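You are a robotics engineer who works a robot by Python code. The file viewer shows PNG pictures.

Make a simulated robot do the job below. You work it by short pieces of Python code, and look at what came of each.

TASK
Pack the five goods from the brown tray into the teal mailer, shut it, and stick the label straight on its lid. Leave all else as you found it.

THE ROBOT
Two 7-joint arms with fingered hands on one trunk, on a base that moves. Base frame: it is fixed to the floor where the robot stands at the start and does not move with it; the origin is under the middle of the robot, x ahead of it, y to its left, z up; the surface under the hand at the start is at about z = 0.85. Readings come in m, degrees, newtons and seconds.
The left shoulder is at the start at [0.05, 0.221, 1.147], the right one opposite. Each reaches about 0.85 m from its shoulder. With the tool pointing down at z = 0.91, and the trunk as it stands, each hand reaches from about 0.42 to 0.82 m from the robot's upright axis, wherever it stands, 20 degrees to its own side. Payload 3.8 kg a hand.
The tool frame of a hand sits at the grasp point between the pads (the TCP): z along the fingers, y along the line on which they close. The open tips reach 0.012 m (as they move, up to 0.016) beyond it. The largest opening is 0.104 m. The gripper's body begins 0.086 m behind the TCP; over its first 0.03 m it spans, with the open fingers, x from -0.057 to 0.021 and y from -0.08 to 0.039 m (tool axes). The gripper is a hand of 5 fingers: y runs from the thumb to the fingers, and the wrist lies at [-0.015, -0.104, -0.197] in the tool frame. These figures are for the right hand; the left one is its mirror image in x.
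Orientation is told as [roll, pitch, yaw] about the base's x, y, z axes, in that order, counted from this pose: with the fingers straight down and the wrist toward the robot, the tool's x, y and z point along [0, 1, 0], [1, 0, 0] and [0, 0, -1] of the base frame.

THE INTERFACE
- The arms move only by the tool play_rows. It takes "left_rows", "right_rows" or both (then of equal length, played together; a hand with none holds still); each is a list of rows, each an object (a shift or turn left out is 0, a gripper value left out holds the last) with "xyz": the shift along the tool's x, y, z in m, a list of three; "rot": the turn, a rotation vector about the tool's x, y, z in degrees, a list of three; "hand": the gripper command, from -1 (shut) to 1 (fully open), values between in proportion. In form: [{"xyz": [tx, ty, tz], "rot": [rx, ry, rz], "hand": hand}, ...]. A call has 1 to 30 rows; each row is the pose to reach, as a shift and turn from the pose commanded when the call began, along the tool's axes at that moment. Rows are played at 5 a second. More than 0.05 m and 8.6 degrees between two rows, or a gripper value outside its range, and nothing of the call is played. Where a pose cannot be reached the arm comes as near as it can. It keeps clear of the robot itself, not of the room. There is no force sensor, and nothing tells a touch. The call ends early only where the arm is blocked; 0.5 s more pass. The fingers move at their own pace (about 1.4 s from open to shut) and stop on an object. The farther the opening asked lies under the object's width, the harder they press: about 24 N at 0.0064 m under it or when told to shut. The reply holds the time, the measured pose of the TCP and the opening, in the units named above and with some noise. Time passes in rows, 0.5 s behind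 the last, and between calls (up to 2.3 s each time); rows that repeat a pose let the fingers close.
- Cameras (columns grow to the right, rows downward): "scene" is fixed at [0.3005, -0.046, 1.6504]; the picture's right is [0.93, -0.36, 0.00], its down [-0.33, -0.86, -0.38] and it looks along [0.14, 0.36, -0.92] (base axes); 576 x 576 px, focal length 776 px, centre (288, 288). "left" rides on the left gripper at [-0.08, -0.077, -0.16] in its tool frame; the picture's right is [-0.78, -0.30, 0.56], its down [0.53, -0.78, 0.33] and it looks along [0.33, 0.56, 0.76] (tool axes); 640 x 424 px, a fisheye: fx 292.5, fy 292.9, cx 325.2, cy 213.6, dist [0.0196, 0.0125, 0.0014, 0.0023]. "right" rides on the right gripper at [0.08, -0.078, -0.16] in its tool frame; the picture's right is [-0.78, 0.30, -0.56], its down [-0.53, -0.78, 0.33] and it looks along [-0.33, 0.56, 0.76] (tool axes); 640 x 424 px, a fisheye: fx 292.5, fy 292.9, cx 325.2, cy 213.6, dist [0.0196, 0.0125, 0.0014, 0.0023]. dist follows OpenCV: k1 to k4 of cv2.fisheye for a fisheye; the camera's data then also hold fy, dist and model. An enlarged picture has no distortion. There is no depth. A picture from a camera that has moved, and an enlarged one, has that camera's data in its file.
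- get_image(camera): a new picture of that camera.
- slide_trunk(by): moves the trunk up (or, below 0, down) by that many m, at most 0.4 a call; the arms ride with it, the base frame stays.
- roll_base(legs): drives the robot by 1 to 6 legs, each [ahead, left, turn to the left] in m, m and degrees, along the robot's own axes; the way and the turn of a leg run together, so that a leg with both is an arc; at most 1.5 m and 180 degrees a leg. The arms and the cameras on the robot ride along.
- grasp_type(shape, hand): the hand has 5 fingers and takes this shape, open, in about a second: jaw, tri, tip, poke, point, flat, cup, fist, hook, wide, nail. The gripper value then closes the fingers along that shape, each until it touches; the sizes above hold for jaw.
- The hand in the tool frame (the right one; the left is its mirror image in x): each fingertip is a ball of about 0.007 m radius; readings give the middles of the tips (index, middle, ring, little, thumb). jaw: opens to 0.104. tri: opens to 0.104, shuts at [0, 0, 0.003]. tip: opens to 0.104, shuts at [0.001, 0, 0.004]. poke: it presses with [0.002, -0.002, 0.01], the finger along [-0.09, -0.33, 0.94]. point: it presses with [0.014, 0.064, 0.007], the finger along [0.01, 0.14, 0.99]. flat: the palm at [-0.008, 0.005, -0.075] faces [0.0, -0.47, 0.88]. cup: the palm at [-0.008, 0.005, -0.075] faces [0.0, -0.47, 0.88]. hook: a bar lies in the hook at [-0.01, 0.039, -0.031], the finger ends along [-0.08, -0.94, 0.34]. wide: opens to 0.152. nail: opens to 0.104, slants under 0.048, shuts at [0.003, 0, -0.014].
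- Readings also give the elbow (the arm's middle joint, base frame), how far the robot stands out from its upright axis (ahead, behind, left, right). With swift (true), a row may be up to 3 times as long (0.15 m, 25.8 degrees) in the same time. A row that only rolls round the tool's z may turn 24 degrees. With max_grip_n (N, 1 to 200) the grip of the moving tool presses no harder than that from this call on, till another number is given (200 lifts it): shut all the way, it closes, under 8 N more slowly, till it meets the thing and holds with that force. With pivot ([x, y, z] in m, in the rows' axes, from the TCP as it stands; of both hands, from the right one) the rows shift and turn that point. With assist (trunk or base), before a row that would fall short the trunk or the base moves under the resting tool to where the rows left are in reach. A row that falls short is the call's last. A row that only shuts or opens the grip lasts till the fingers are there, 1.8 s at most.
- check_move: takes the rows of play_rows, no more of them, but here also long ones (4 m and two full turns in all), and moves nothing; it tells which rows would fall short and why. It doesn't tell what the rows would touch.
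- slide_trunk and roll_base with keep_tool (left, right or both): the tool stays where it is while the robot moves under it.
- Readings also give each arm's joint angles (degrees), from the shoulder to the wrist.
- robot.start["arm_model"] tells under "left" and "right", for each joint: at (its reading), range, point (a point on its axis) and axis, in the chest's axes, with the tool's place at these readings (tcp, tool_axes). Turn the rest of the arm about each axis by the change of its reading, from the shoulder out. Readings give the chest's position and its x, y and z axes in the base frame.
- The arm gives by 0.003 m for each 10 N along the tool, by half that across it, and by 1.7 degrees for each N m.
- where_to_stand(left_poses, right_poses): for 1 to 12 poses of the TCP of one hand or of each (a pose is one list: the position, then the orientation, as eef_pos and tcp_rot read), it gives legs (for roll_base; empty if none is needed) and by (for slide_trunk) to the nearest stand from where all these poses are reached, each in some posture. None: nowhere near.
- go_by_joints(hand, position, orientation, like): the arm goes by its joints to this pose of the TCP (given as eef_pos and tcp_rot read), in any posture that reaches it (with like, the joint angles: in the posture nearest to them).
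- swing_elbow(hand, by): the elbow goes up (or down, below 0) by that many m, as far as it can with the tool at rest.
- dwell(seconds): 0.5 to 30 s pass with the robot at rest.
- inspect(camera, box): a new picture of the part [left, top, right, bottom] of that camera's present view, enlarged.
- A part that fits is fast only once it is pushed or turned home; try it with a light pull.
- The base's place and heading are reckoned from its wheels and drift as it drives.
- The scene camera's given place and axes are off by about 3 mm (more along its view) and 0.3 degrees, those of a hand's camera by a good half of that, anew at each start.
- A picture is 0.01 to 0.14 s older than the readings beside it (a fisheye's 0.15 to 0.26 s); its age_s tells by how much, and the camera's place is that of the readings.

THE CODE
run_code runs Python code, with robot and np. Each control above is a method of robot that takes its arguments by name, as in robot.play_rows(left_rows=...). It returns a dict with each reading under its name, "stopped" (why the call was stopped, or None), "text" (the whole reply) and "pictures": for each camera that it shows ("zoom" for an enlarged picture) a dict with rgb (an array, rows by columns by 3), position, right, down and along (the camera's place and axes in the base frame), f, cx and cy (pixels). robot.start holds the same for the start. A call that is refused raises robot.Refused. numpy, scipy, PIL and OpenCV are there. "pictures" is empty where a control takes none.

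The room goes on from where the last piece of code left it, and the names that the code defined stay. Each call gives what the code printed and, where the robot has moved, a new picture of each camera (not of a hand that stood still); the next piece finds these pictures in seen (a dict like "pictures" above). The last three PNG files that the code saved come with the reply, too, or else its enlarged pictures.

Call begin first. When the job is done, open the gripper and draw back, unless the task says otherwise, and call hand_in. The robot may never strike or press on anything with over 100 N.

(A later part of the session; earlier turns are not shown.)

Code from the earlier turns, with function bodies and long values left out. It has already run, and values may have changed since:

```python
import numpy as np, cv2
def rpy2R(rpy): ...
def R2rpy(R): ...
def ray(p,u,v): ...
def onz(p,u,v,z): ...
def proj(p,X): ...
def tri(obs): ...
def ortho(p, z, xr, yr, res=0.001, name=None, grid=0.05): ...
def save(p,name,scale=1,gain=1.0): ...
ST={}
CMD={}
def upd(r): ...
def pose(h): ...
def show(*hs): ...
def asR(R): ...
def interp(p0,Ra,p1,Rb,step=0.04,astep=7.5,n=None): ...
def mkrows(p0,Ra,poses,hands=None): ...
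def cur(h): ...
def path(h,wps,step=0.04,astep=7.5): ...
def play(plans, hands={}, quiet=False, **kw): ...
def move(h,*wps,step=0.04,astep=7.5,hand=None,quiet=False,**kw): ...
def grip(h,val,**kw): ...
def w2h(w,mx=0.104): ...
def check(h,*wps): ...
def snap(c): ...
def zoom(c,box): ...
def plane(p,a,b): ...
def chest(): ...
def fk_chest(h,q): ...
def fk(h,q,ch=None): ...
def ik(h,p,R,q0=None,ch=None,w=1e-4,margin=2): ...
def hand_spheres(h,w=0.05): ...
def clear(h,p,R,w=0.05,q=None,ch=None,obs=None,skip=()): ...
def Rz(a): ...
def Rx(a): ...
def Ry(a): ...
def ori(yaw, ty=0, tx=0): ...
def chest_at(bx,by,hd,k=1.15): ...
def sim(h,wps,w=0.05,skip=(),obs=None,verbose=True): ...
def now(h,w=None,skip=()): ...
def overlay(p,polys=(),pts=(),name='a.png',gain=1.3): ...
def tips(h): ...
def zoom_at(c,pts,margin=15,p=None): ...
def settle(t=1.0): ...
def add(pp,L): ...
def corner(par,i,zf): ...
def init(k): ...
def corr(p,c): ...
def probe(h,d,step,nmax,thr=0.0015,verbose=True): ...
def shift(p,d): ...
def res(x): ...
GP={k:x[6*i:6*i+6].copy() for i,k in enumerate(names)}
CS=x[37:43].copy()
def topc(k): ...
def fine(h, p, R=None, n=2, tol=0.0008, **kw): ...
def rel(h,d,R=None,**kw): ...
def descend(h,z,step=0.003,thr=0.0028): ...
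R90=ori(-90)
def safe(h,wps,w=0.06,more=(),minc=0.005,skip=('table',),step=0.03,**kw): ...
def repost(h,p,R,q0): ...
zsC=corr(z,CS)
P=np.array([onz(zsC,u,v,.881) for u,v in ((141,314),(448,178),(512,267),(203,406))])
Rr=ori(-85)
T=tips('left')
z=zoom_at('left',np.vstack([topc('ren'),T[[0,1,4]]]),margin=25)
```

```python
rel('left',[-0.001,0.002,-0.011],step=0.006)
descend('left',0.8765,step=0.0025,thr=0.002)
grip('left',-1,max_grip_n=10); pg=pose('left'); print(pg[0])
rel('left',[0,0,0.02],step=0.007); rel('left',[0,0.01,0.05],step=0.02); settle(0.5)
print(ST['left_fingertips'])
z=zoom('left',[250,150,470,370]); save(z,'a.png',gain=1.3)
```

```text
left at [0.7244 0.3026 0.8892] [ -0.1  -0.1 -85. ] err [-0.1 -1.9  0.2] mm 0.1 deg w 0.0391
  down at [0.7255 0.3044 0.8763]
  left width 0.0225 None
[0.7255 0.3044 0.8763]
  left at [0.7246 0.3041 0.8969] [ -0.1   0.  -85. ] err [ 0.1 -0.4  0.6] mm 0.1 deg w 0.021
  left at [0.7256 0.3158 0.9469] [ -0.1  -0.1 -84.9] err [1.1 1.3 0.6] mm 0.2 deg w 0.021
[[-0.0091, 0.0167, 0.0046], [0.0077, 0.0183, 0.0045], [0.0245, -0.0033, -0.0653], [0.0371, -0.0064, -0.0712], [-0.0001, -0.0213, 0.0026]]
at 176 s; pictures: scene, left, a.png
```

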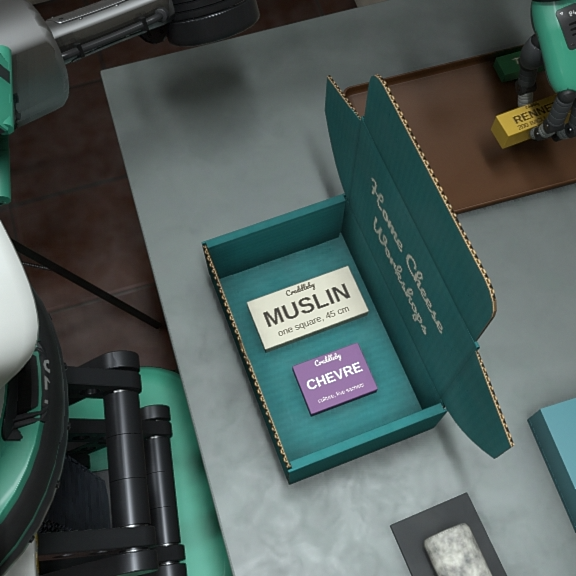

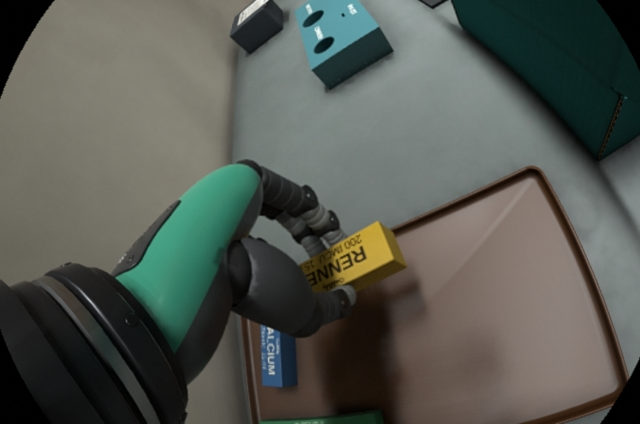

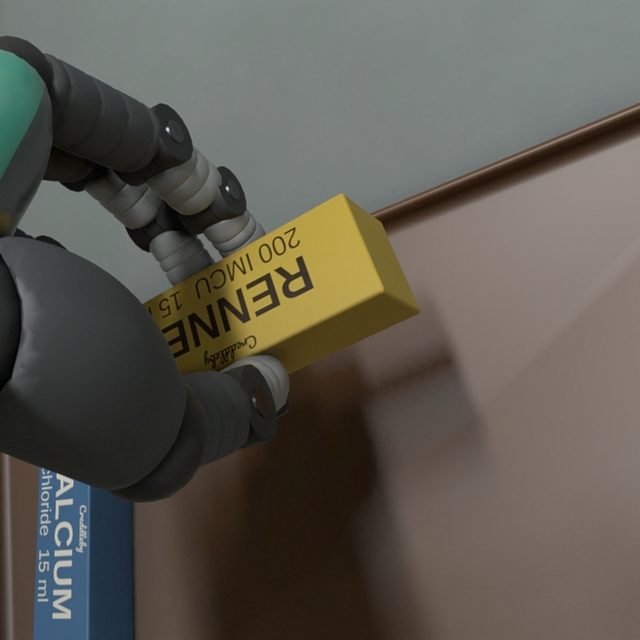

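```python
safe('left',[([0.66,0.46,1.02],ori(-85)),([0.55,0.50,1.04],ori(-88)),([0.41,0.48,1.04],R90),([0.40,0.36,1.03],R90)],w=0.03,step=0.025)
safe('left',[([0.41,0.14,1.0],R90),([0.422,0.138,0.93],R90)],w=0.04,more=[([0.422,0.138,0.888],R90)],minc=0.0,step=0.025)
move('left',([0.423,0.138,0.902],R90),step=0.012)
descend('left',0.887,step=0.002,thr=0.0015)
z=zoom('left',[250,150,470,370]); save(z,'a.png',gain=1.3)
```

```text
sim left min (0.037, 'wingL', 15, array([0.404, 0.408, 1.034]), np.float64(0.0)) maxerr 0.0 qend [ 57. 105. -34. 136. 134. -67. -46.] elb [0.177 0.69  1.198]
  left at [0.4002 0.3584 1.031 ] [ -0.   -0.2 -89.8] err [ 0.2 -1.6  1. ] mm 0.3 deg w 0.0222
clear left [('wingL', (0.039, 15)), ('lid', (0.048, 15)), ('wL', (0.09, 21))] q [47.4, 109.7, -26.1, 136.0, 138.6, -62.7, -50.2] elb [0.1699, 0.6853, 1.2259]
sim left min (0.012, 'lid', 4, array([0.422, 0.138, 0.93 ]), np.float64(0.0)) maxerr 0.0001 qend [-45. 145.  42. 126. 113. -17. -13.] elb [0.386 0.508 1.273]
  left at [0.4238 0.1369 0.9321] [  0.1  -0.1 -89.8] err [ 1.8 -1.1  2.1] mm 0.2 deg w 0.0222
clear left [('lid', (0.011, 4)), ('wingL', (0.03, 48)), ('wR', (0.03, 18))] q [56.9, 40.8, -49.6, 126.2, 74.9, -78.1, -7.8] elb [0.3669, 0.5332, 1.0006]
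  left at [0.4245 0.1359 0.9025] [ -0.   -0.1 -89.8] err [ 1.5 -2.1  0.5] mm 0.2 deg w 0.0222
  left at [0.4246 0.1348 0.8894] [  0.1  -0.2 -89.8] err [ 1.6 -3.2  2.9] mm 0.3 deg w 0.0233
  contact at [0.4246 0.1348 0.8894] lag 2.4
at 190 s; pictures: scene, left, a.png
```

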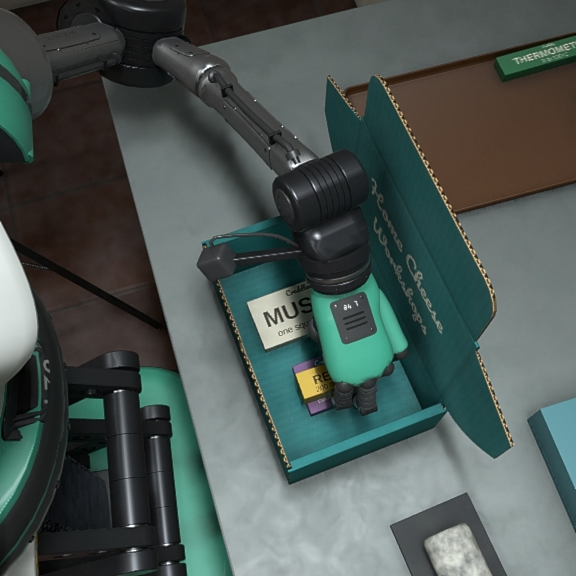

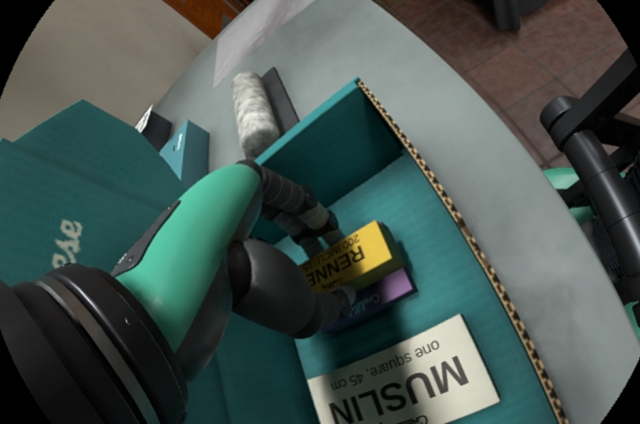

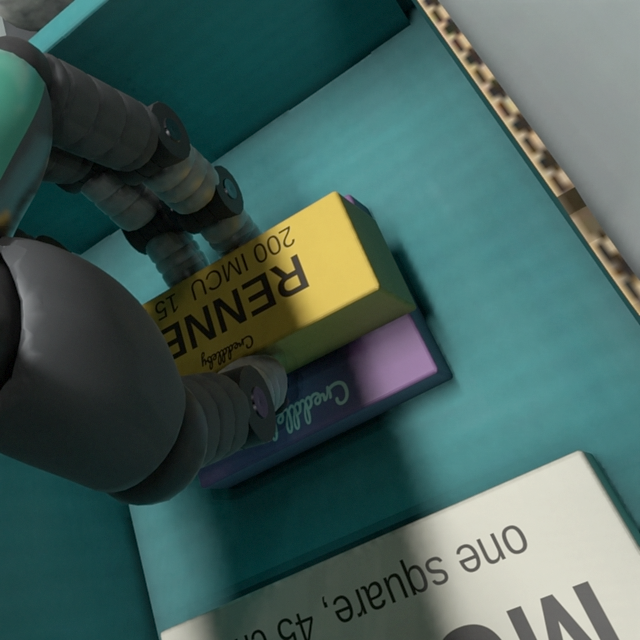

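```python
grip('left',w2h(0.042))
rel('left',[0,0,0.025],step=0.01)
safe('left',[([0.415,0.14,0.99],R90),([0.40,0.36,1.03],R90)],minc=0.0,w=0.042)
safe('left',[([0.41,0.50,1.08],R90),([0.60,0.54,1.12],ori(-70))],w=0.042)
if ST['left_joint angles'][0]<50: repost('left',[0.62,0.53,1.12],ori(-70),[62,60,-18,83,100,-103,-46])
for tx in (0,-8,-12,-16):
    R=ori(-11.8,0,tx); pc=np.array([*GP['cal'][:2],0.873])
    wps=[([0.72,0.44,1.02],ori(-35,0,-15)),(pc+[-0.02,0,0.08],ori(-11.8,0,-18)),(pc+[0,0,0.03],R),(pc,R)]
    sim('left',wps,0.042,skip=['table']); r=check('left',*wps)
```

```text
left width 0.0413 None
  left at [0.4241 0.1354 0.9144] [ -0.   -0.2 -89.8] err [ 1.1 -2.6  1. ] mm 0.3 deg w 0.0413
sim left min (0.014, 'lid', 4, array([0.42 , 0.139, 0.939]), np.float64(0.0)) maxerr 0.0001 qend [ 14.  65.  22. 136. 112. -95. -28.] elb [0.236 0.66  1.032]
  left at [0.4005 0.3587 1.0299] [  0.1  -0.3 -89.8] err [ 0.5 -1.3 -0.1] mm 0.4 deg w 0.0413
clear left [('wingL', (0.039, 15)), ('lid', (0.048, 15)), ('wL', (0.086, 21))] q [48.5, 108.7, -27.5, 135.9, 137.4, -63.0, -49.8] elb [0.1696, 0.688, 1.2209]
sim left min (0.037, 'wingL', 15, array([0.402, 0.388, 1.04 ]), np.float64(0.0)) maxerr 0.0 qend [ -4. 117.  13.  76. 149. -80. -66.] elb [0.252 0.644 1.271]
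  left at [0.6005 0.5402 1.1191] [ -0.1  -0.3 -69.9] err [ 0.5  0.2 -0.9] mm 0.3 deg w 0.0413
clear left [('wingL', (0.157, 18)), ('lid', (0.204, 18)), ('wF', (0.242, 34))] q [-5.2, 114.0, 18.4, 75.7, 145.3, -82.0, -63.9] elb [0.2535, 0.6496, 1.2557]
wanted [  77.   61.  -20.   71.   93. -111.  -48.] None
clear left [('wingL', (0.162, 18)), ('lid', (0.204, 18)), ('table', (0.218, 41))] q [80.4, 65.2, -29.0, 71.7, 98.9, -107.1, -48.0] elb [0.331, 0.6259, 1.1245]
sim left min (-0.007, 'wingL', 44, array([0.855, 0.337, 0.873]), np.float64(0.0)) maxerr 0.0001 qend [ 81.  19. -44.  28.  47. -55.   1.] elb [0.43  0.424 1.076]
every row is in reach
left fingertips at the last pose, as now bent (base frame): [[0.879, 0.322, 0.869], [0.883, 0.34, 0.869], [0.852, 0.363, 0.928], [0.853, 0.374, 0.935], [0.825, 0.343, 0.87]]
sim left min (0.023, 'wingL', 44, array([0.855, 0.337, 0.873]), np.float64(0.0)) maxerr 0.0 qend [ 72.  28. -45.  47.  44. -51.  10.] elb [0.413 0.468 1.041]
every row is in reach
left fingertips at the last pose, as now bent (base frame): [[0.879, 0.322, 0.873], [0.883, 0.34, 0.873], [0.845, 0.364, 0.927], [0.845, 0.375, 0.934], [0.826, 0.343, 0.866]]
sim left min (0.026, 'wingL', 45, array([0.855, 0.337, 0.873]), np.float64(0.0)) maxerr 0.0 qend [ 69.  30. -45.  53.  42. -48.  14.] elb [0.405 0.483 1.03 ]
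every row is in reach
left fingertips at the last pose, as now bent (base frame): [[0.879, 0.322, 0.875], [0.883, 0.34, 0.875], [0.841, 0.365, 0.926], [0.841, 0.376, 0.932], [0.826, 0.343, 0.864]]
sim left min (0.03, 'wingL', 45, array([0.855, 0.337, 0.873]), np.float64(0.0)) maxerr 0.0 qend [ 66.  33. -45.  58.  39. -44.  18.] elb [0.397 0.495 1.021]
every row is in reach
left fingertips at the last pose, as now bent (base frame): [[0.879, 0.322, 0.877], [0.883, 0.34, 0.877], [0.837, 0.366, 0.924], [0.837, 0.377, 0.931], [0.827, 0.342, 0.862]]
at 203 s; pictures: scene, left
```

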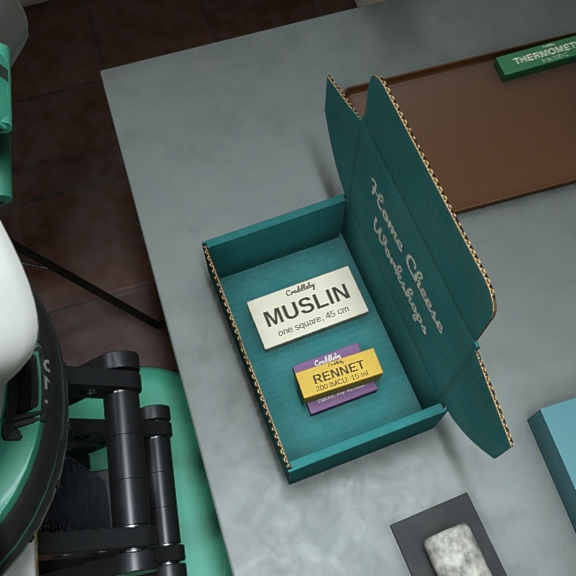

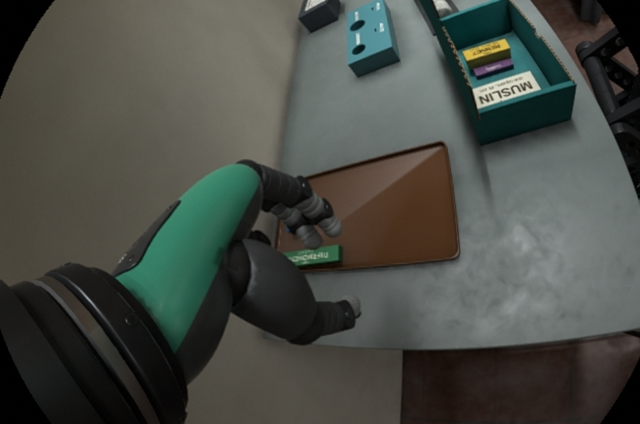

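```python
Rk=ori(-11.8,0,-10); pc=np.array([*GP['cal'][:2],0.874])
safe('left',[([0.72,0.44,1.02],ori(-35,0,-15))],w=0.042)
safe('left',[(pc+[-0.04,0.02,0.08],ori(-11.8,0,-16))],w=0.042,more=[(pc+[0,0,0.03],Rk),(pc,Rk)])
settle()
z=zoom_at('left',np.vstack([topc('cal'),topc('the')]),margin=25); zl9=z; overlay(z,[topc('cal'),topc('the')],[],'a.png')
```

```text
sim left min (0.086, 'wingL', 0, array([0.72, 0.44, 1.02]), np.float64(0.0)) maxerr 0.0 qend [ 57.  67. -30.  90.  84. -60. -12.] elb [0.309 0.638 1.074]
  left at [0.7193 0.4394 1.0205] [ -0.1 -15.1 -35.5] err [-0.7 -0.6  0.5] mm 0.5 deg w 0.0413
clear left [('wingL', (0.087, 0)), ('lid', (0.123, 0)), ('wall', (0.169, 15))] q [58.3, 67.5, -31.2, 89.9, 85.4, -59.1, -12.8] elb [0.3098, 0.6376, 1.079]
sim left min (0.026, 'wingL', 45, array([0.855, 0.337, 0.874]), np.float64(0.0)) maxerr 0.0 qend [ 71.  30. -47.  50.  44. -49.  13.] elb [0.41  0.478 1.037]
  left at [0.8129 0.3562 0.9535] [ -0.1 -15.7 -12.1] err [-1.9 -0.6 -0.5] mm 0.5 deg w 0.0413
clear left [('wingL', (0.053, 46)), ('wall', (0.074, 24)), ('lid', (0.115, 7))] q [66.2, 44.2, -43.0, 77.4, 43.6, -56.0, 22.4] elb [0.3772, 0.5468, 1.0417]
at 207 s; pictures: scene, left, a.png
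```

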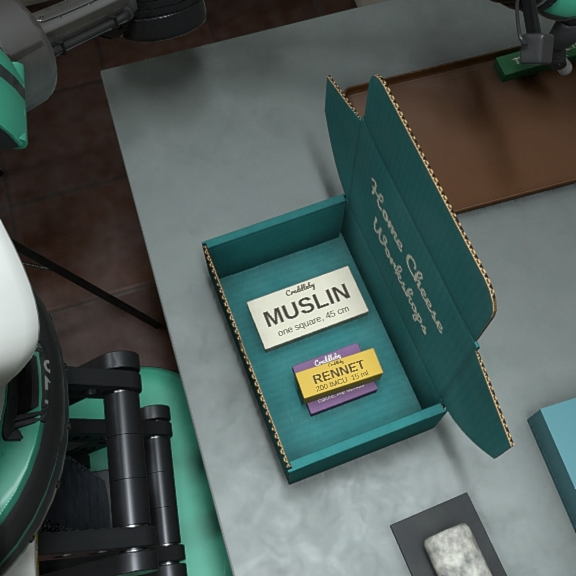

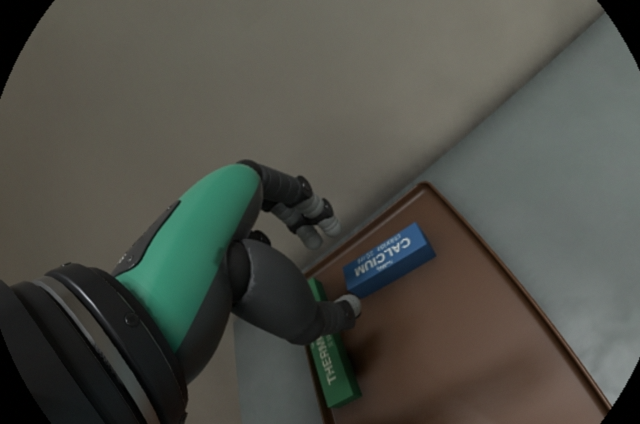

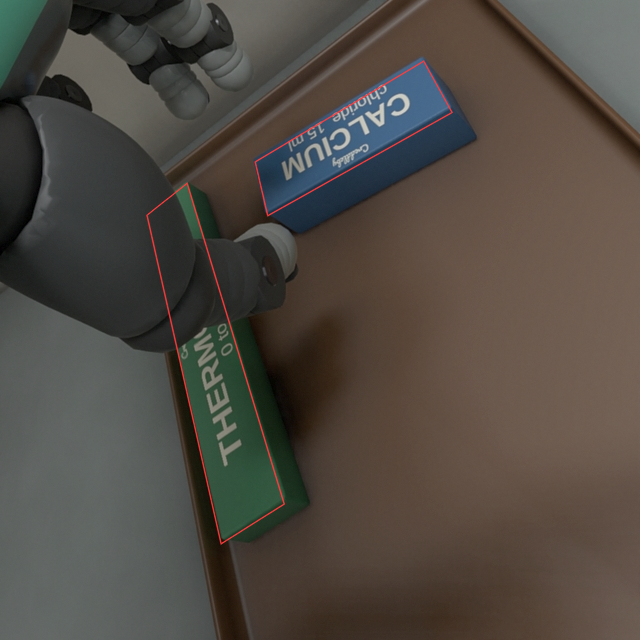

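```python
safe('left',[(pc+[0,0,0.03],Rk)],w=0.042,step=0.015); settle(0.5)
e=pc+[0.001,0,0.03]-pose('left')[0]; rel('left',e*[1,1,0]+[0,0,-0.012],step=0.006)
descend('left',0.8755,step=0.003,thr=0.002)
z=zoom('left',[250,150,470,370]); save(z,'a.png',gain=1.3)
grip('left',-1,max_grip_n=10); pg=pose('left'); print(pg[0])
rel('left',[0,0,0.02],step=0.007); rel('left',[-0.02,0.01,0.04],step=0.02); settle(0.5); now('left')
print(ST['left_fingertips'])
z=zoom('left',[250,150,470,370]); save(z,'b.png',gain=1.3)
```

```text
sim left min (0.027, 'wall', 24, array([0.855, 0.337, 0.904]), np.float64(0.0)) maxerr 0.0 qend [ 73.  31. -46.  53.  45. -53.  13.] elb [0.412 0.481 1.048]
  left at [0.8543 0.3362 0.9028] [  0.  -10.  -12.2] err [-0.5 -0.6 -1.2] mm 0.4 deg w 0.0413
clear left [('wingL', (0.028, 45)), ('wall', (0.028, 24)), ('lid', (0.096, 45))] q [72.9, 30.8, -45.9, 53.0, 44.8, -52.6, 12.8] elb [0.4126, 0.4822, 1.0466]
  left at [0.8542 0.3363 0.8914] [  0.  -10.  -12.2] err [-2.1 -1.2 -0.6] mm 0.4 deg w 0.0413
  contact at [0.8547 0.3379 0.8908] lag 2.1
  left width 0.0 None
[0.8549 0.3382 0.8923]
  left at [0.8544 0.3376 0.9118] [  0.  -10.  -12.2] err [-1.9  0.1  0.9] mm 0.4 deg w 0.0
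  left at [0.8338 0.3475 0.9512] [  0.  -10.  -12.2] err [-2.5 -0.   0.3] mm 0.4 deg w 0.0
clear left [('wingL', (0.043, 45)), ('wall', (0.061, 24)), ('table', (0.088, 33))] q [74.0, 36.8, -45.8, 63.4, 46.8, -59.5, 15.9] elb [0.4039, 0.5118, 1.0571]
[[-0.0084, 0.0024, 0.0029], [0.009, 0.0032, 0.0026], [0.0251, -0.0034, -0.0653], [0.0375, -0.005, -0.0714], [0.0002, -0.0038, 0.0023]]
at 217 s; pictures: scene, left, a.png, b.png
```

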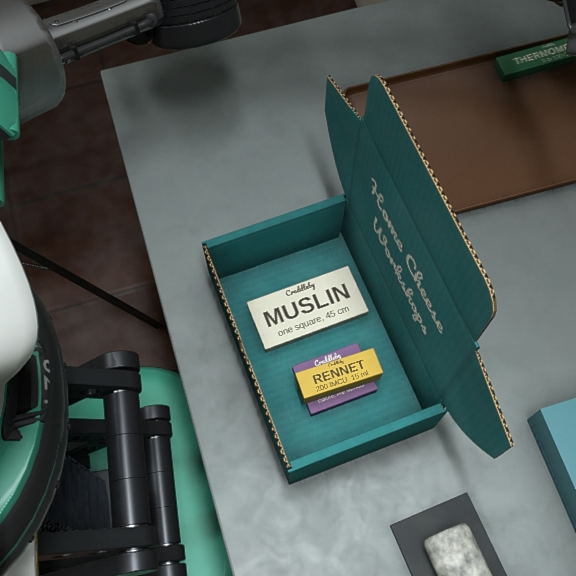

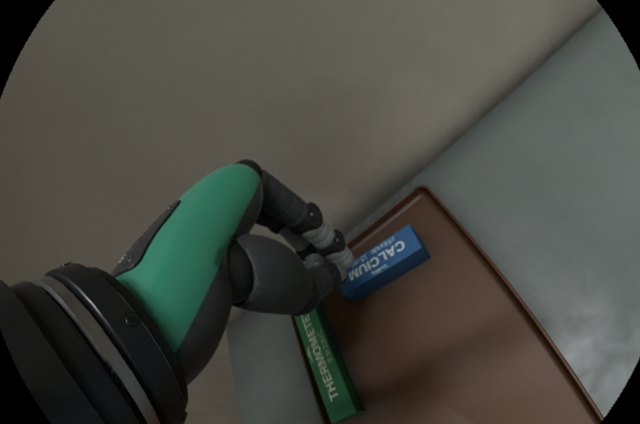

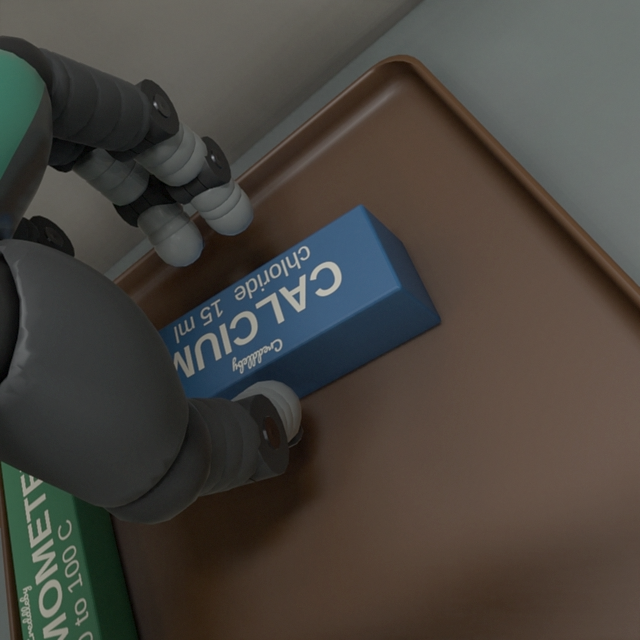

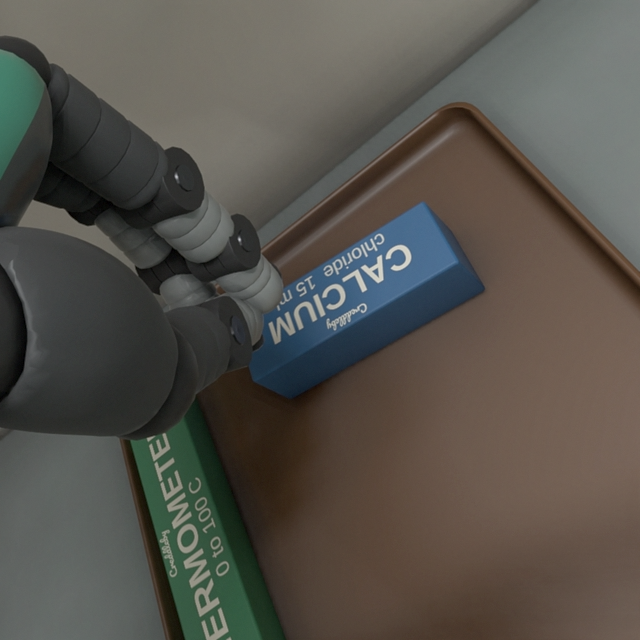

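```python
def descend(h,z,step=0.003,thr=0.003):
    p0,R=cur(h); e0=pose(h)[0][2]-p0[2]; z0=pose(h)[0][2]
    n=int(np.ceil((z0-z)/step-1e-6)); log=[]
    for i in range(1,n+1):
        t=p0-[0,0,(z0-z)*i/n]; move(h,(t,R),quiet=True); e=pose(h)[0][2]-t[2]-e0; log.append(round(e*1000,1))
        if e>thr:
            print('  contact at',pose(h)[0],'lag',log); move(h,(t+[0,0,e-0.001],R),quiet=True); return False
    print('  down at',pose(h)[0],log); return True
grip('left',w2h(0.042))
safe('left',[(pc+[0.002,0,0.03],Rk)],w=0.042,step=0.015)
rel('left',[0,0,-0.014],step=0.007)
descend('left',0.8755,step=0.004,thr=0.0035)
z=zoom('left',[250,150,470,370]); save(z,'a.png',gain=1.3)
```

```text
left width 0.0423 None
sim left min (0.025, 'wall', 24, array([0.857, 0.337, 0.904]), np.float64(0.0)) maxerr 0.0 qend [ 74.  31. -47.  52.  46. -52.  13.] elb [0.413 0.48  1.051]
  left at [0.8567 0.336  0.9046] [  0.  -10.  -12.2] err [-0.1 -0.8  0.6] mm 0.4 deg w 0.0424
clear left [('wall', (0.025, 24)), ('wingL', (0.029, 45)), ('lid', (0.096, 45))] q [73.7, 30.7, -46.7, 52.1, 45.5, -52.3, 12.5] elb [0.4138, 0.4816, 1.0493]
  left at [0.8553 0.3364 0.8907] [  0.  -10.  -12.2] err [-1.5 -0.4  0.7] mm 0.4 deg w 0.0424
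  down at [0.8549 0.3383 0.8761] [np.float64(-1.5), np.float64(0.2), np.float64(-0.6), np.float64(0.6)]
at 223 s; pictures: scene, left, a.png
```

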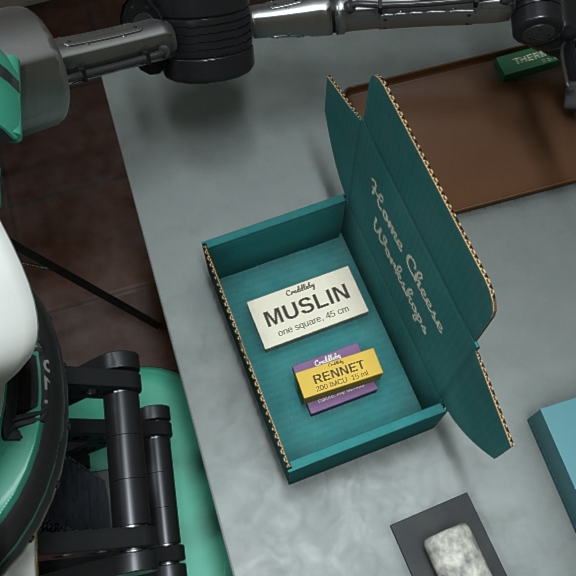

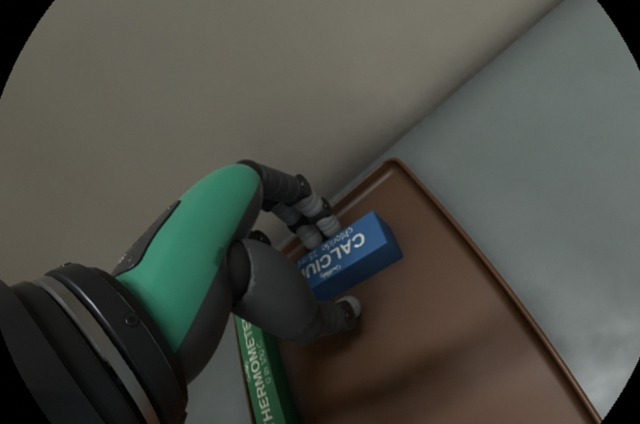

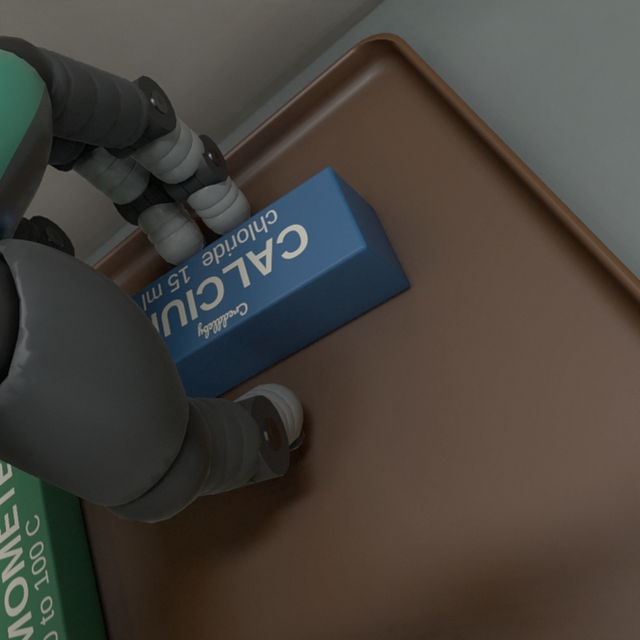

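```python
rel('left',[0.001,0,-0.0015])
grip('left',-1,max_grip_n=10); pg=pose('left'); print(pg[0])
assert ST['left_width']>0.015
rel('left',[0,0,0.02],step=0.007); rel('left',[-0.02,0.01,0.04],step=0.02); settle(0.5); now('left')
print(ST['left_fingertips'])
z=zoom('left',[250,150,470,370]); save(z,'b.png',gain=1.3)
```

```text
left at [0.8549 0.3372 0.8722] [  0.  -10.  -12.2] err [-2.9  0.4 -1.1] mm 0.4 deg w 0.0429
  left width 0.0257 None
[0.855  0.3373 0.872 ]
  left at [0.8563 0.3365 0.8945] [  0.  -10.  -12.2] err [-1.5 -0.3  1.2] mm 0.4 deg w 0.0245
  left at [0.8366 0.3463 0.9312] [  0.  -10.1 -12.2] err [-1.2 -0.5 -2.1] mm 0.4 deg w 0.0245
clear left [('wingL', (0.043, 45)), ('wall', (0.05, 24)), ('table', (0.066, 33))] q [72.6, 36.3, -46.3, 62.1, 46.4, -57.1, 15.8] elb [0.402, 0.5082, 1.0532]
[[-0.0075, 0.0204, 0.0037], [0.0094, 0.0183, 0.0041], [0.025, -0.0034, -0.0655], [0.0376, -0.0055, -0.0715], [0.0002, -0.0189, 0.0029]]
at 227 s; pictures: scene, left, b.png
```

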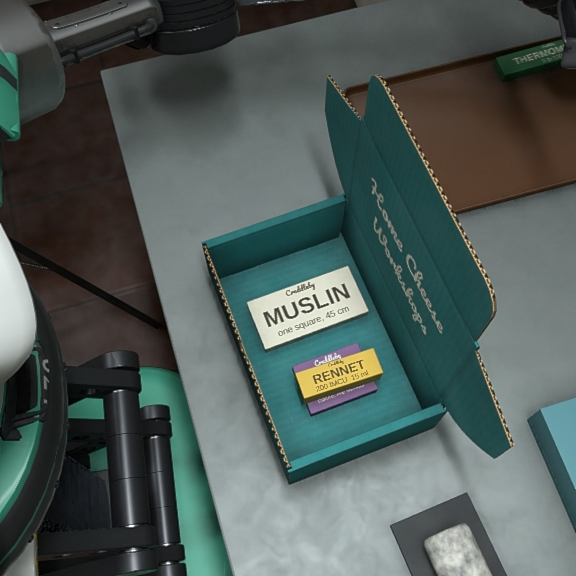

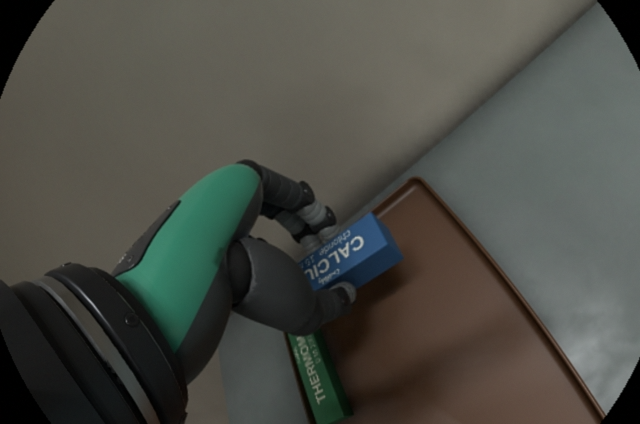

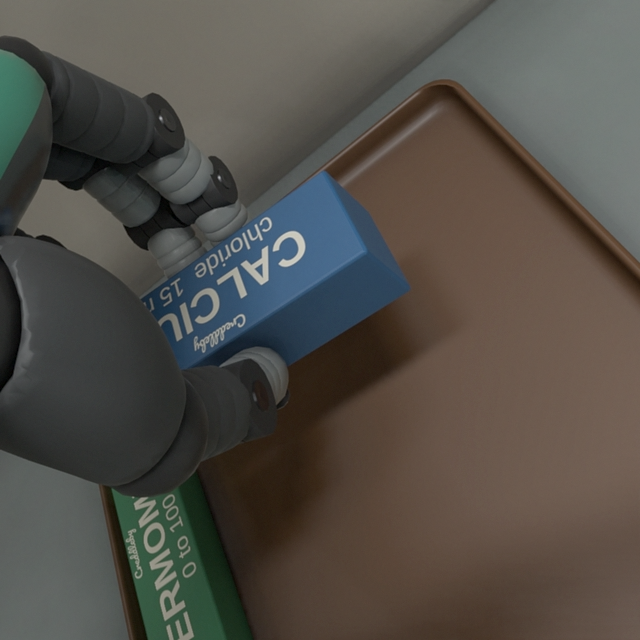

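```python
Rp=ori(-90,0,-10)
safe('left',[([0.74,0.44,1.0],ori(-35,0,-12)),([0.58,0.50,1.04],ori(-70,0,-10)),([0.41,0.48,1.04],Rp),([0.40,0.36,1.03],Rp)],w=0.03,step=0.025)
safe('left',[([0.41,0.22,1.0],Rp),([0.422,0.218,0.93],Rp)],w=0.04,more=[([0.422,0.218,0.885],Rp)],minc=0.0,step=0.025)
move('left',([0.423,0.218,0.898],Rp),step=0.012)
descend('left',0.884,step=0.002,thr=0.0025)
z=zoom('left',[250,150,470,370]); save(z,'a.png',gain=1.3)
z=zoom('right',[50,0,250,190]); save(z,'b.png',gain=1.5)
```

```text
sim left min (0.037, 'wingL', 15, array([0.402, 0.384, 1.032]), np.float64(0.0)) maxerr 0.0 qend [ 53. 115. -39. 135. 150. -57. -66.] elb [0.144 0.683 1.234]
  left at [0.3979 0.3607 1.0327] [ -0.2  -9.7 -89.9] err [-2.1  0.7  2.7] mm 0.4 deg w 0.0242
clear left [('wingL', (0.041, 15)), ('lid', (0.056, 15)), ('wL', (0.095, 27))] q [62.5, 111.1, -45.1, 135.2, 145.6, -61.0, -60.4] elb [0.1452, 0.6868, 1.2099]
sim left min (0.012, 'lid', 4, array([0.422, 0.218, 0.93 ]), np.float64(0.0)) maxerr 0.0 qend [ 50.  72. -55. 132.  94. -48. -31.] elb [0.287 0.648 1.067]
  left at [0.4206 0.2213 0.9314] [ -0.3 -10.  -89.9] err [-1.4  3.3  1.4] mm 0.3 deg w 0.0242
clear left [('lid', (0.013, 4)), ('wingL', (0.015, 5)), ('wL', (0.029, 30))] q [49.1, 70.9, -44.8, 134.4, 97.3, -55.1, -26.6] elb [0.2883, 0.6492, 1.0668]
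  left at [0.4209 0.2197 0.8997] [ -0.2 -10.  -90. ] err [-2.1  1.7  1.7] mm 0.2 deg w 0.0242
  left at [0.4214 0.2202 0.8872] [ -0.2 -10.  -89.9] err [-1.6  2.2  2.9] mm 0.2 deg w 0.0235
  down at [0.4222 0.2202 0.8853] [np.float64(0.2), np.float64(-0.4), np.float64(0.7), np.float64(-0.6), np.float64(-0.5), np.float64(-0.5), np.float64(1.2), np.float64(1.3)]
at 241 s; pictures: scene, left, a.png, b.png
```

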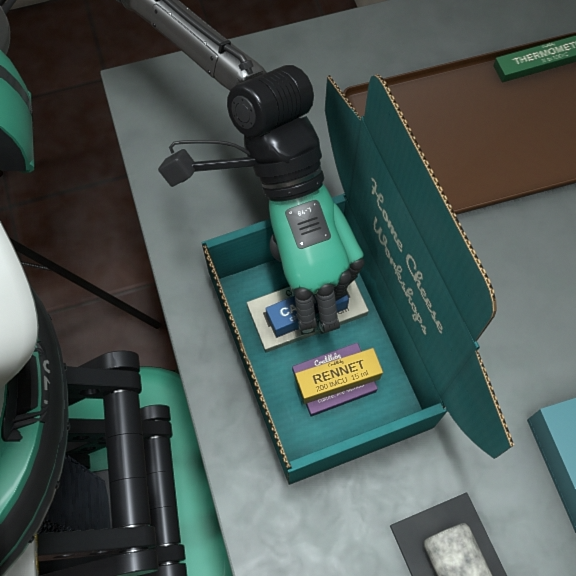

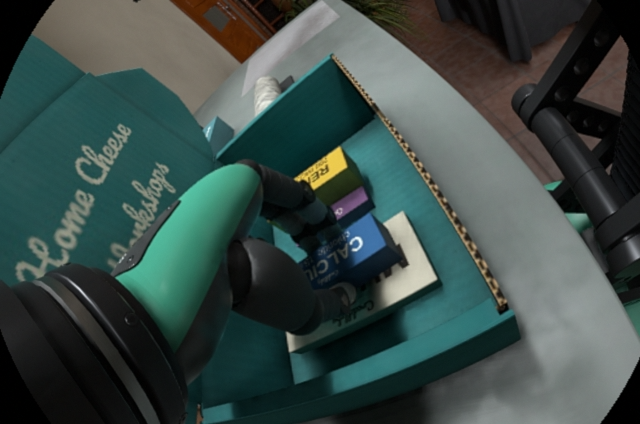

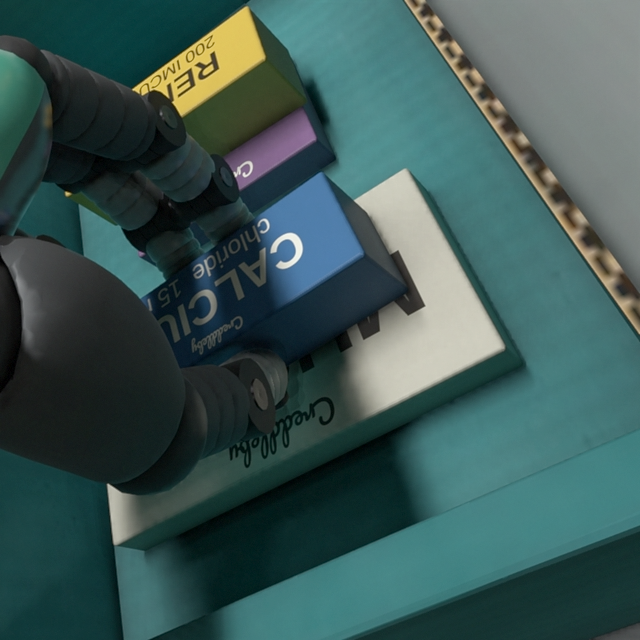

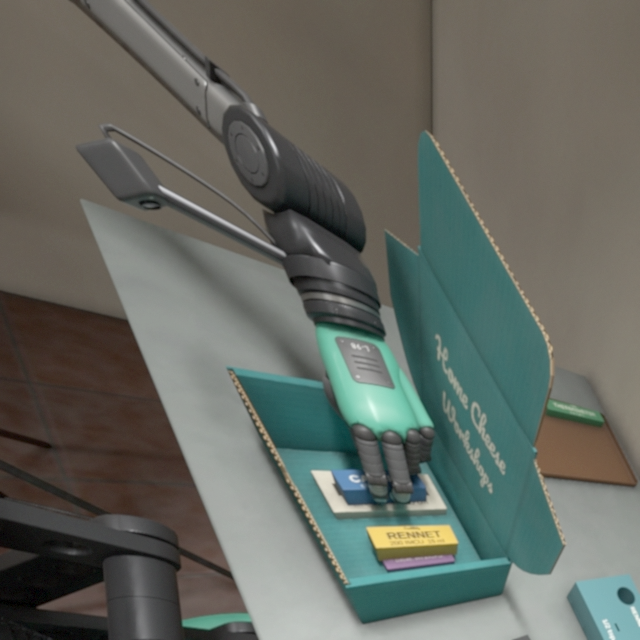

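```python
grip('left',w2h(0.042))
rel('left',[0,0,0.025],step=0.01)
safe('left',[([0.415,0.22,0.99],Rp),([0.40,0.36,1.03],R90)],minc=0.0,w=0.042)
safe('left',[([0.41,0.50,1.08],R90),([0.60,0.54,1.12],ori(-70))],w=0.042,hand=-1)
if ST['left_joint angles'][0]<50: repost('left',[0.62,0.53,1.12],ori(-70),[62,60,-18,83,100,-103,-46])
Rd=ori(-10,0,-8); pt=np.array([0.832,0.4325,0.884])
safe('left',[([0.74,0.46,1.02],ori(-35,0,-15)),(pt+[0,0,0.03],Rd)],w=0.0,more=[(pt,Rd),(pt+[-0.09,-0.06,0],Rd)])
settle()
T=tips('left'); print(T[[0,1,4]])
z=zoom_at('left',np.vstack([topc('the'),T[[0,1,4]]]),margin=15); overlay(z,[topc('the')],np.vstack([T[[0,1,4]],T[[0,1,4]]*[1,1,0]+[0,0,.872]]),'a.png')
```

```text
left width 0.0437 None
  left at [0.421  0.2192 0.9099] [ -0.3  -9.8 -89.9] err [-2.   1.2  2.6] mm 0.4 deg w 0.0417
sim left min (0.014, 'lid', 4, array([0.42 , 0.219, 0.935]), np.float64(0.0)) maxerr 0.0 qend [ 60. 104. -37. 136. 133. -67. -46.] elb [0.177 0.69  1.192]
  left at [0.4003 0.3619 1.0313] [  0.   -0.1 -90.1] err [0.3 1.9 1.3] mm 0.1 deg w 0.0411
clear left [('wingL', (0.039, 15)), ('lid', (0.05, 15)), ('wL', (0.088, 27))] q [57.5, 105.2, -34.2, 135.8, 134.5, -66.7, -47.0] elb [0.1752, 0.6914, 1.2007]
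sim left min (0.037, 'wingL', 15, array([0.402, 0.388, 1.04 ]), np.float64(0.0)) maxerr 0.0 qend [  78.   71.  -30.   76.  104. -106.  -48.] elb [0.31  0.645 1.127]
  left at [0.6    0.5389 1.1213] [ -0.3  -0.1 -70.3] err [ 0.  -1.1  1.3] mm 0.4 deg w 0.0
clear left [('wingL', (0.162, 18)), ('lid', (0.211, 18)), ('wF', (0.238, 35))] q [75.3, 67.5, -22.8, 75.3, 100.4, -109.1, -47.1] elb [0.3182, 0.6375, 1.1153]
sim left min (0.038, 'wingL', 7, array([0.742, 0.372, 0.884]), np.float64(0.0)) maxerr 0.0 qend [ 52.  51. -38.  91.  41. -62.  30.] elb [0.34  0.582 1.012]
  left at [0.8302 0.433  0.9151] [ -0.2  -7.7 -10.5] err [-1.8  0.5  1.1] mm 0.6 deg w 0.0
clear left [('wall', (0.063, 24)), ('wingL', (0.091, 45)), ('lid', (0.162, 46))] q [67.9, 42.1, -39.0, 60.7, 50.9, -57.7, 6.7] elb [0.3861, 0.5381, 1.0438]
[[0.8323 0.424  0.9116]
 [0.8375 0.4409 0.9141]
 [0.8278 0.4333 0.9142]]
at 252 s; pictures: scene, left, a.png
```

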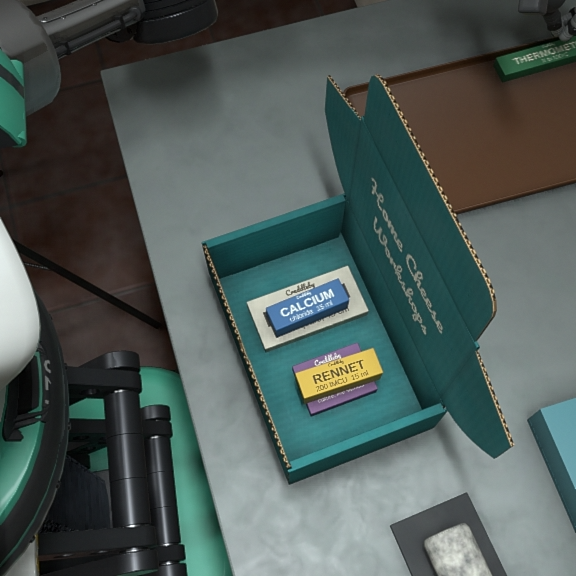

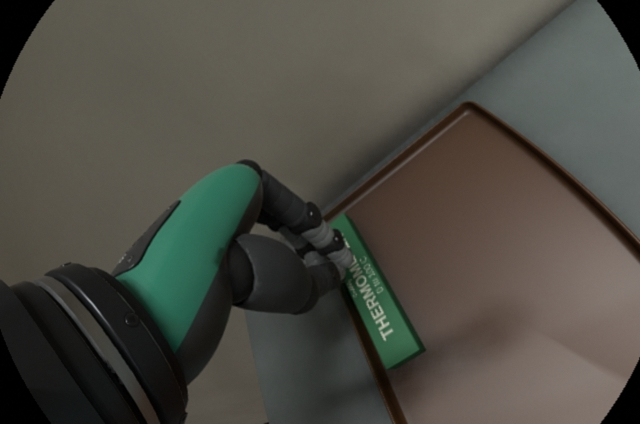

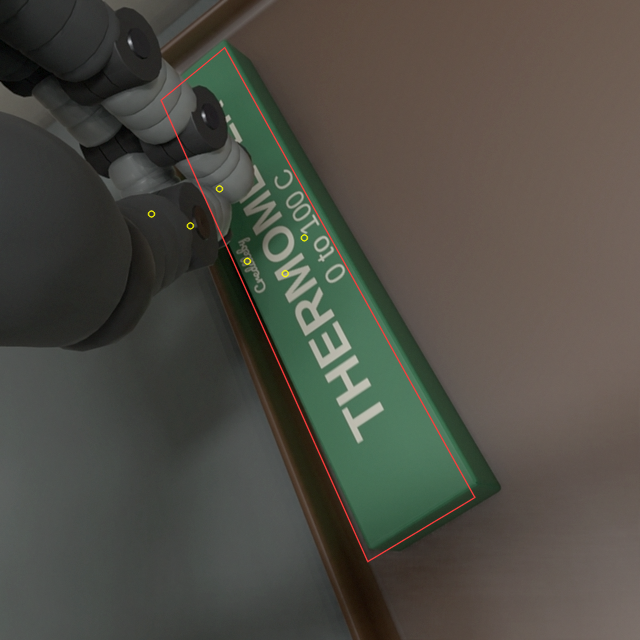

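```python
rel('left',[0.002,0.004,-0.022],step=0.008)
descend('left',0.879,step=0.002,thr=0.0022)
print(cur('left')[0],pose('left')[0],tips('left')[[0,1,4]])
rel('left',[-0.015,-0.025,0],step=0.004)
print(tips('left')[[0,1,4]])
z=zoom('left',[280,170,480,400]); save(z,'a.png',gain=1.3)
```

```text
left at [0.8323 0.4362 0.8918] [-0.1 -7.7 -9.9] err [-1.7 -0.3 -0.2] mm 0.3 deg w 0.0
  contact at [0.8319 0.4353 0.8816] lag [np.float64(0.4), np.float64(1.3), np.float64(0.8), np.float64(1.6), np.float64(1.2), np.float64(1.3), np.float64(2.6)]
[0.834  0.4365 0.8808] [0.8323 0.4355 0.8818] [[0.8341 0.4267 0.878 ]
 [0.8392 0.4436 0.8805]
 [0.8295 0.4365 0.8791]]
  left at [0.8174 0.4117 0.8821] [ -0.1  -7.9 -10. ] err [-1.6  0.2  1.3] mm 0.1 deg w 0.0
[[0.8193 0.4029 0.8783]
 [0.8243 0.4198 0.8808]
 [0.8157 0.4126 0.8797]]
at 259 s; pictures: scene, left, a.png
```

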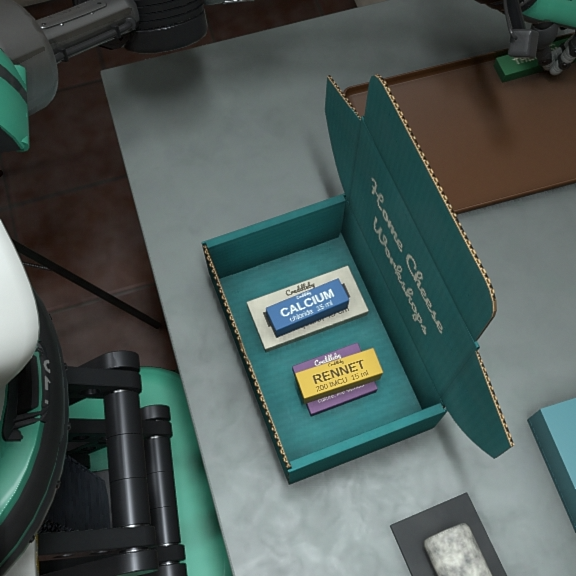

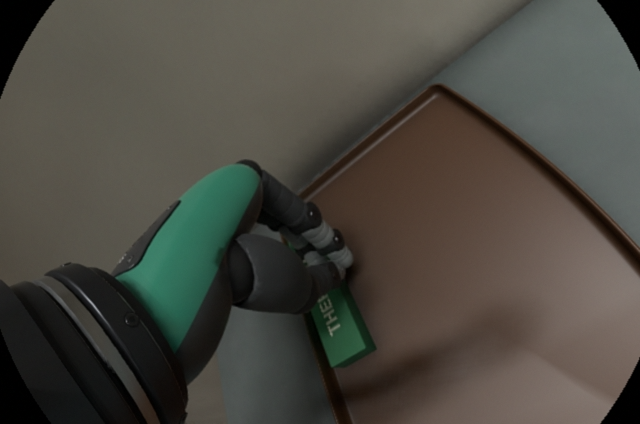

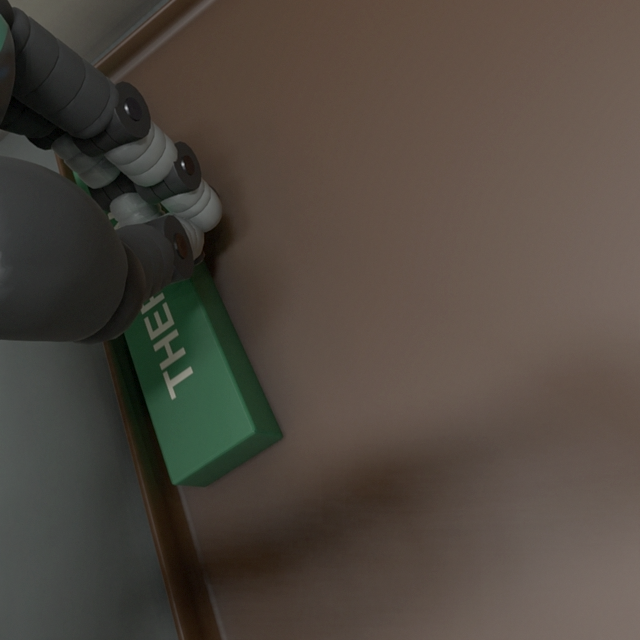

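```python
rel('left',[0,0,0.012],step=0.006); settle(0.5)
z=zoom_at('scene',topc('the')[[0,3]],margin=30); zz=corr(z,CS); overlay(zz,[topc('the')],[],'b.png')
move('left',([0.832,0.4365,0.892],Rd),step=0.015)
descend('left',0.876,step=0.0015,thr=0.0045)
print(cur('left')[0],pose('left')[0],tips('left')[[0,1,4]])
z=zoom('left',[280,170,480,400]); save(z,'a.png',gain=1.3)
```

```text
left at [0.8168 0.4111 0.8928] [ -0.1  -7.9 -10. ] err [-2.2 -0.4  0. ] mm 0.1 deg w 0.0
  left at [0.831  0.4364 0.892 ] [ -0.1  -7.8 -10.1] err [-1.  -0.1  0. ] mm 0.3 deg w 0.0
  left at [0.8296 0.4365 0.8808] [ -0.1  -7.9 -10.1] err [-2.4  0.   3.3] mm 0.2 deg w 0.0
  left at [0.8295 0.4364 0.8808] [ -0.1  -7.9 -10.1] err [-2.5 -0.1  4.8] mm 0.2 deg w 0.0
  contact at [0.8295 0.4364 0.8808] lag [np.float64(0.4), np.float64(-0.1), np.float64(1.1), np.float64(2.1), np.float64(1.5), np.float64(1.1), np.float64(0.1), np.float64(0.8), np.float64(2.1), np.float64(3.3), np.float64(4.8)]
[0.832  0.4365 0.8798] [0.8295 0.4363 0.8809] [[0.8313 0.4275 0.8771]
 [0.8364 0.4444 0.8796]
 [0.8283 0.4381 0.8784]]
at 268 s; pictures: scene, left, b.png, a.png
```

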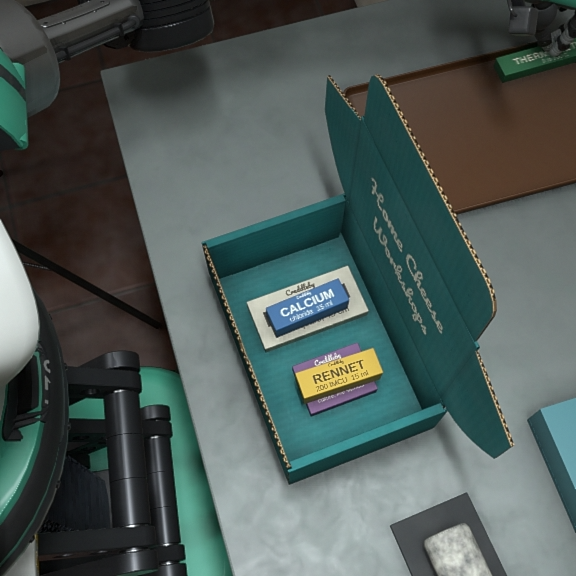

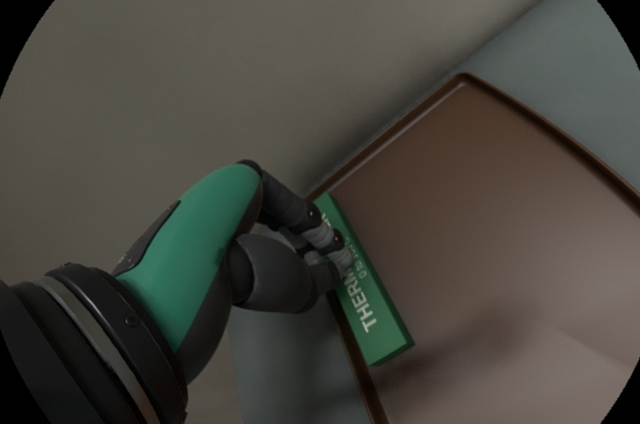

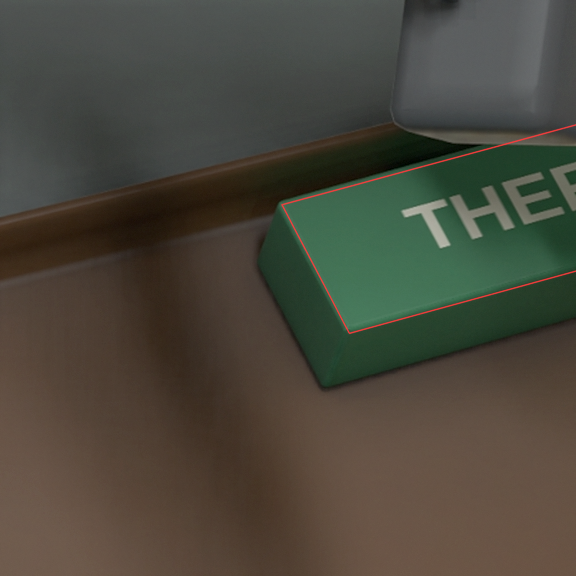

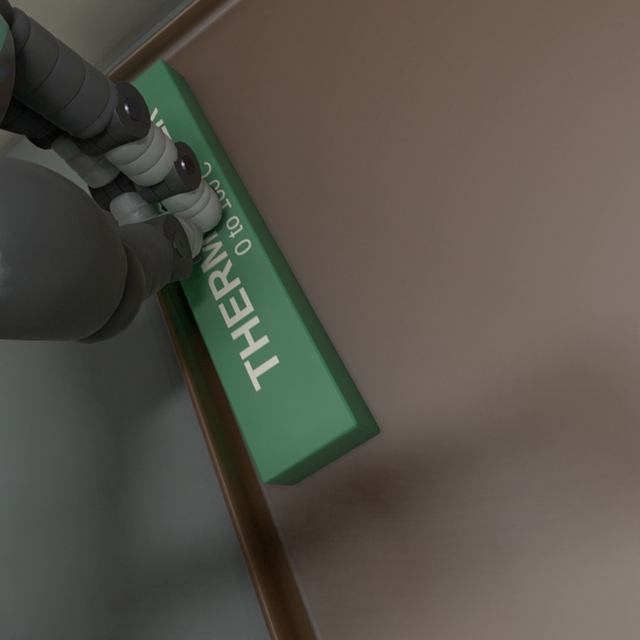

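```python
move('left',([0.832,0.4365,0.8783],Rd))
rel('left',[-0.012,-0.018,0],step=0.003)
print(tips('left')[[0,1,4]])
z=zoom('left',[280,170,480,400]); save(z,'a.png',gain=1.3)
```

```text
left at [0.8295 0.4364 0.8809] [ -0.   -7.8 -10. ] err [-2.5 -0.1  2.6] mm 0.2 deg w 0.0
  left at [0.8187 0.4179 0.8809] [ -0.1  -7.8 -10. ] err [-1.3 -0.6  2.6] mm 0.2 deg w 0.0
[[0.8205 0.4091 0.8771]
 [0.8259 0.4261 0.8787]
 [0.8172 0.4195 0.8788]]
at 270 s; pictures: scene, left, a.png
```

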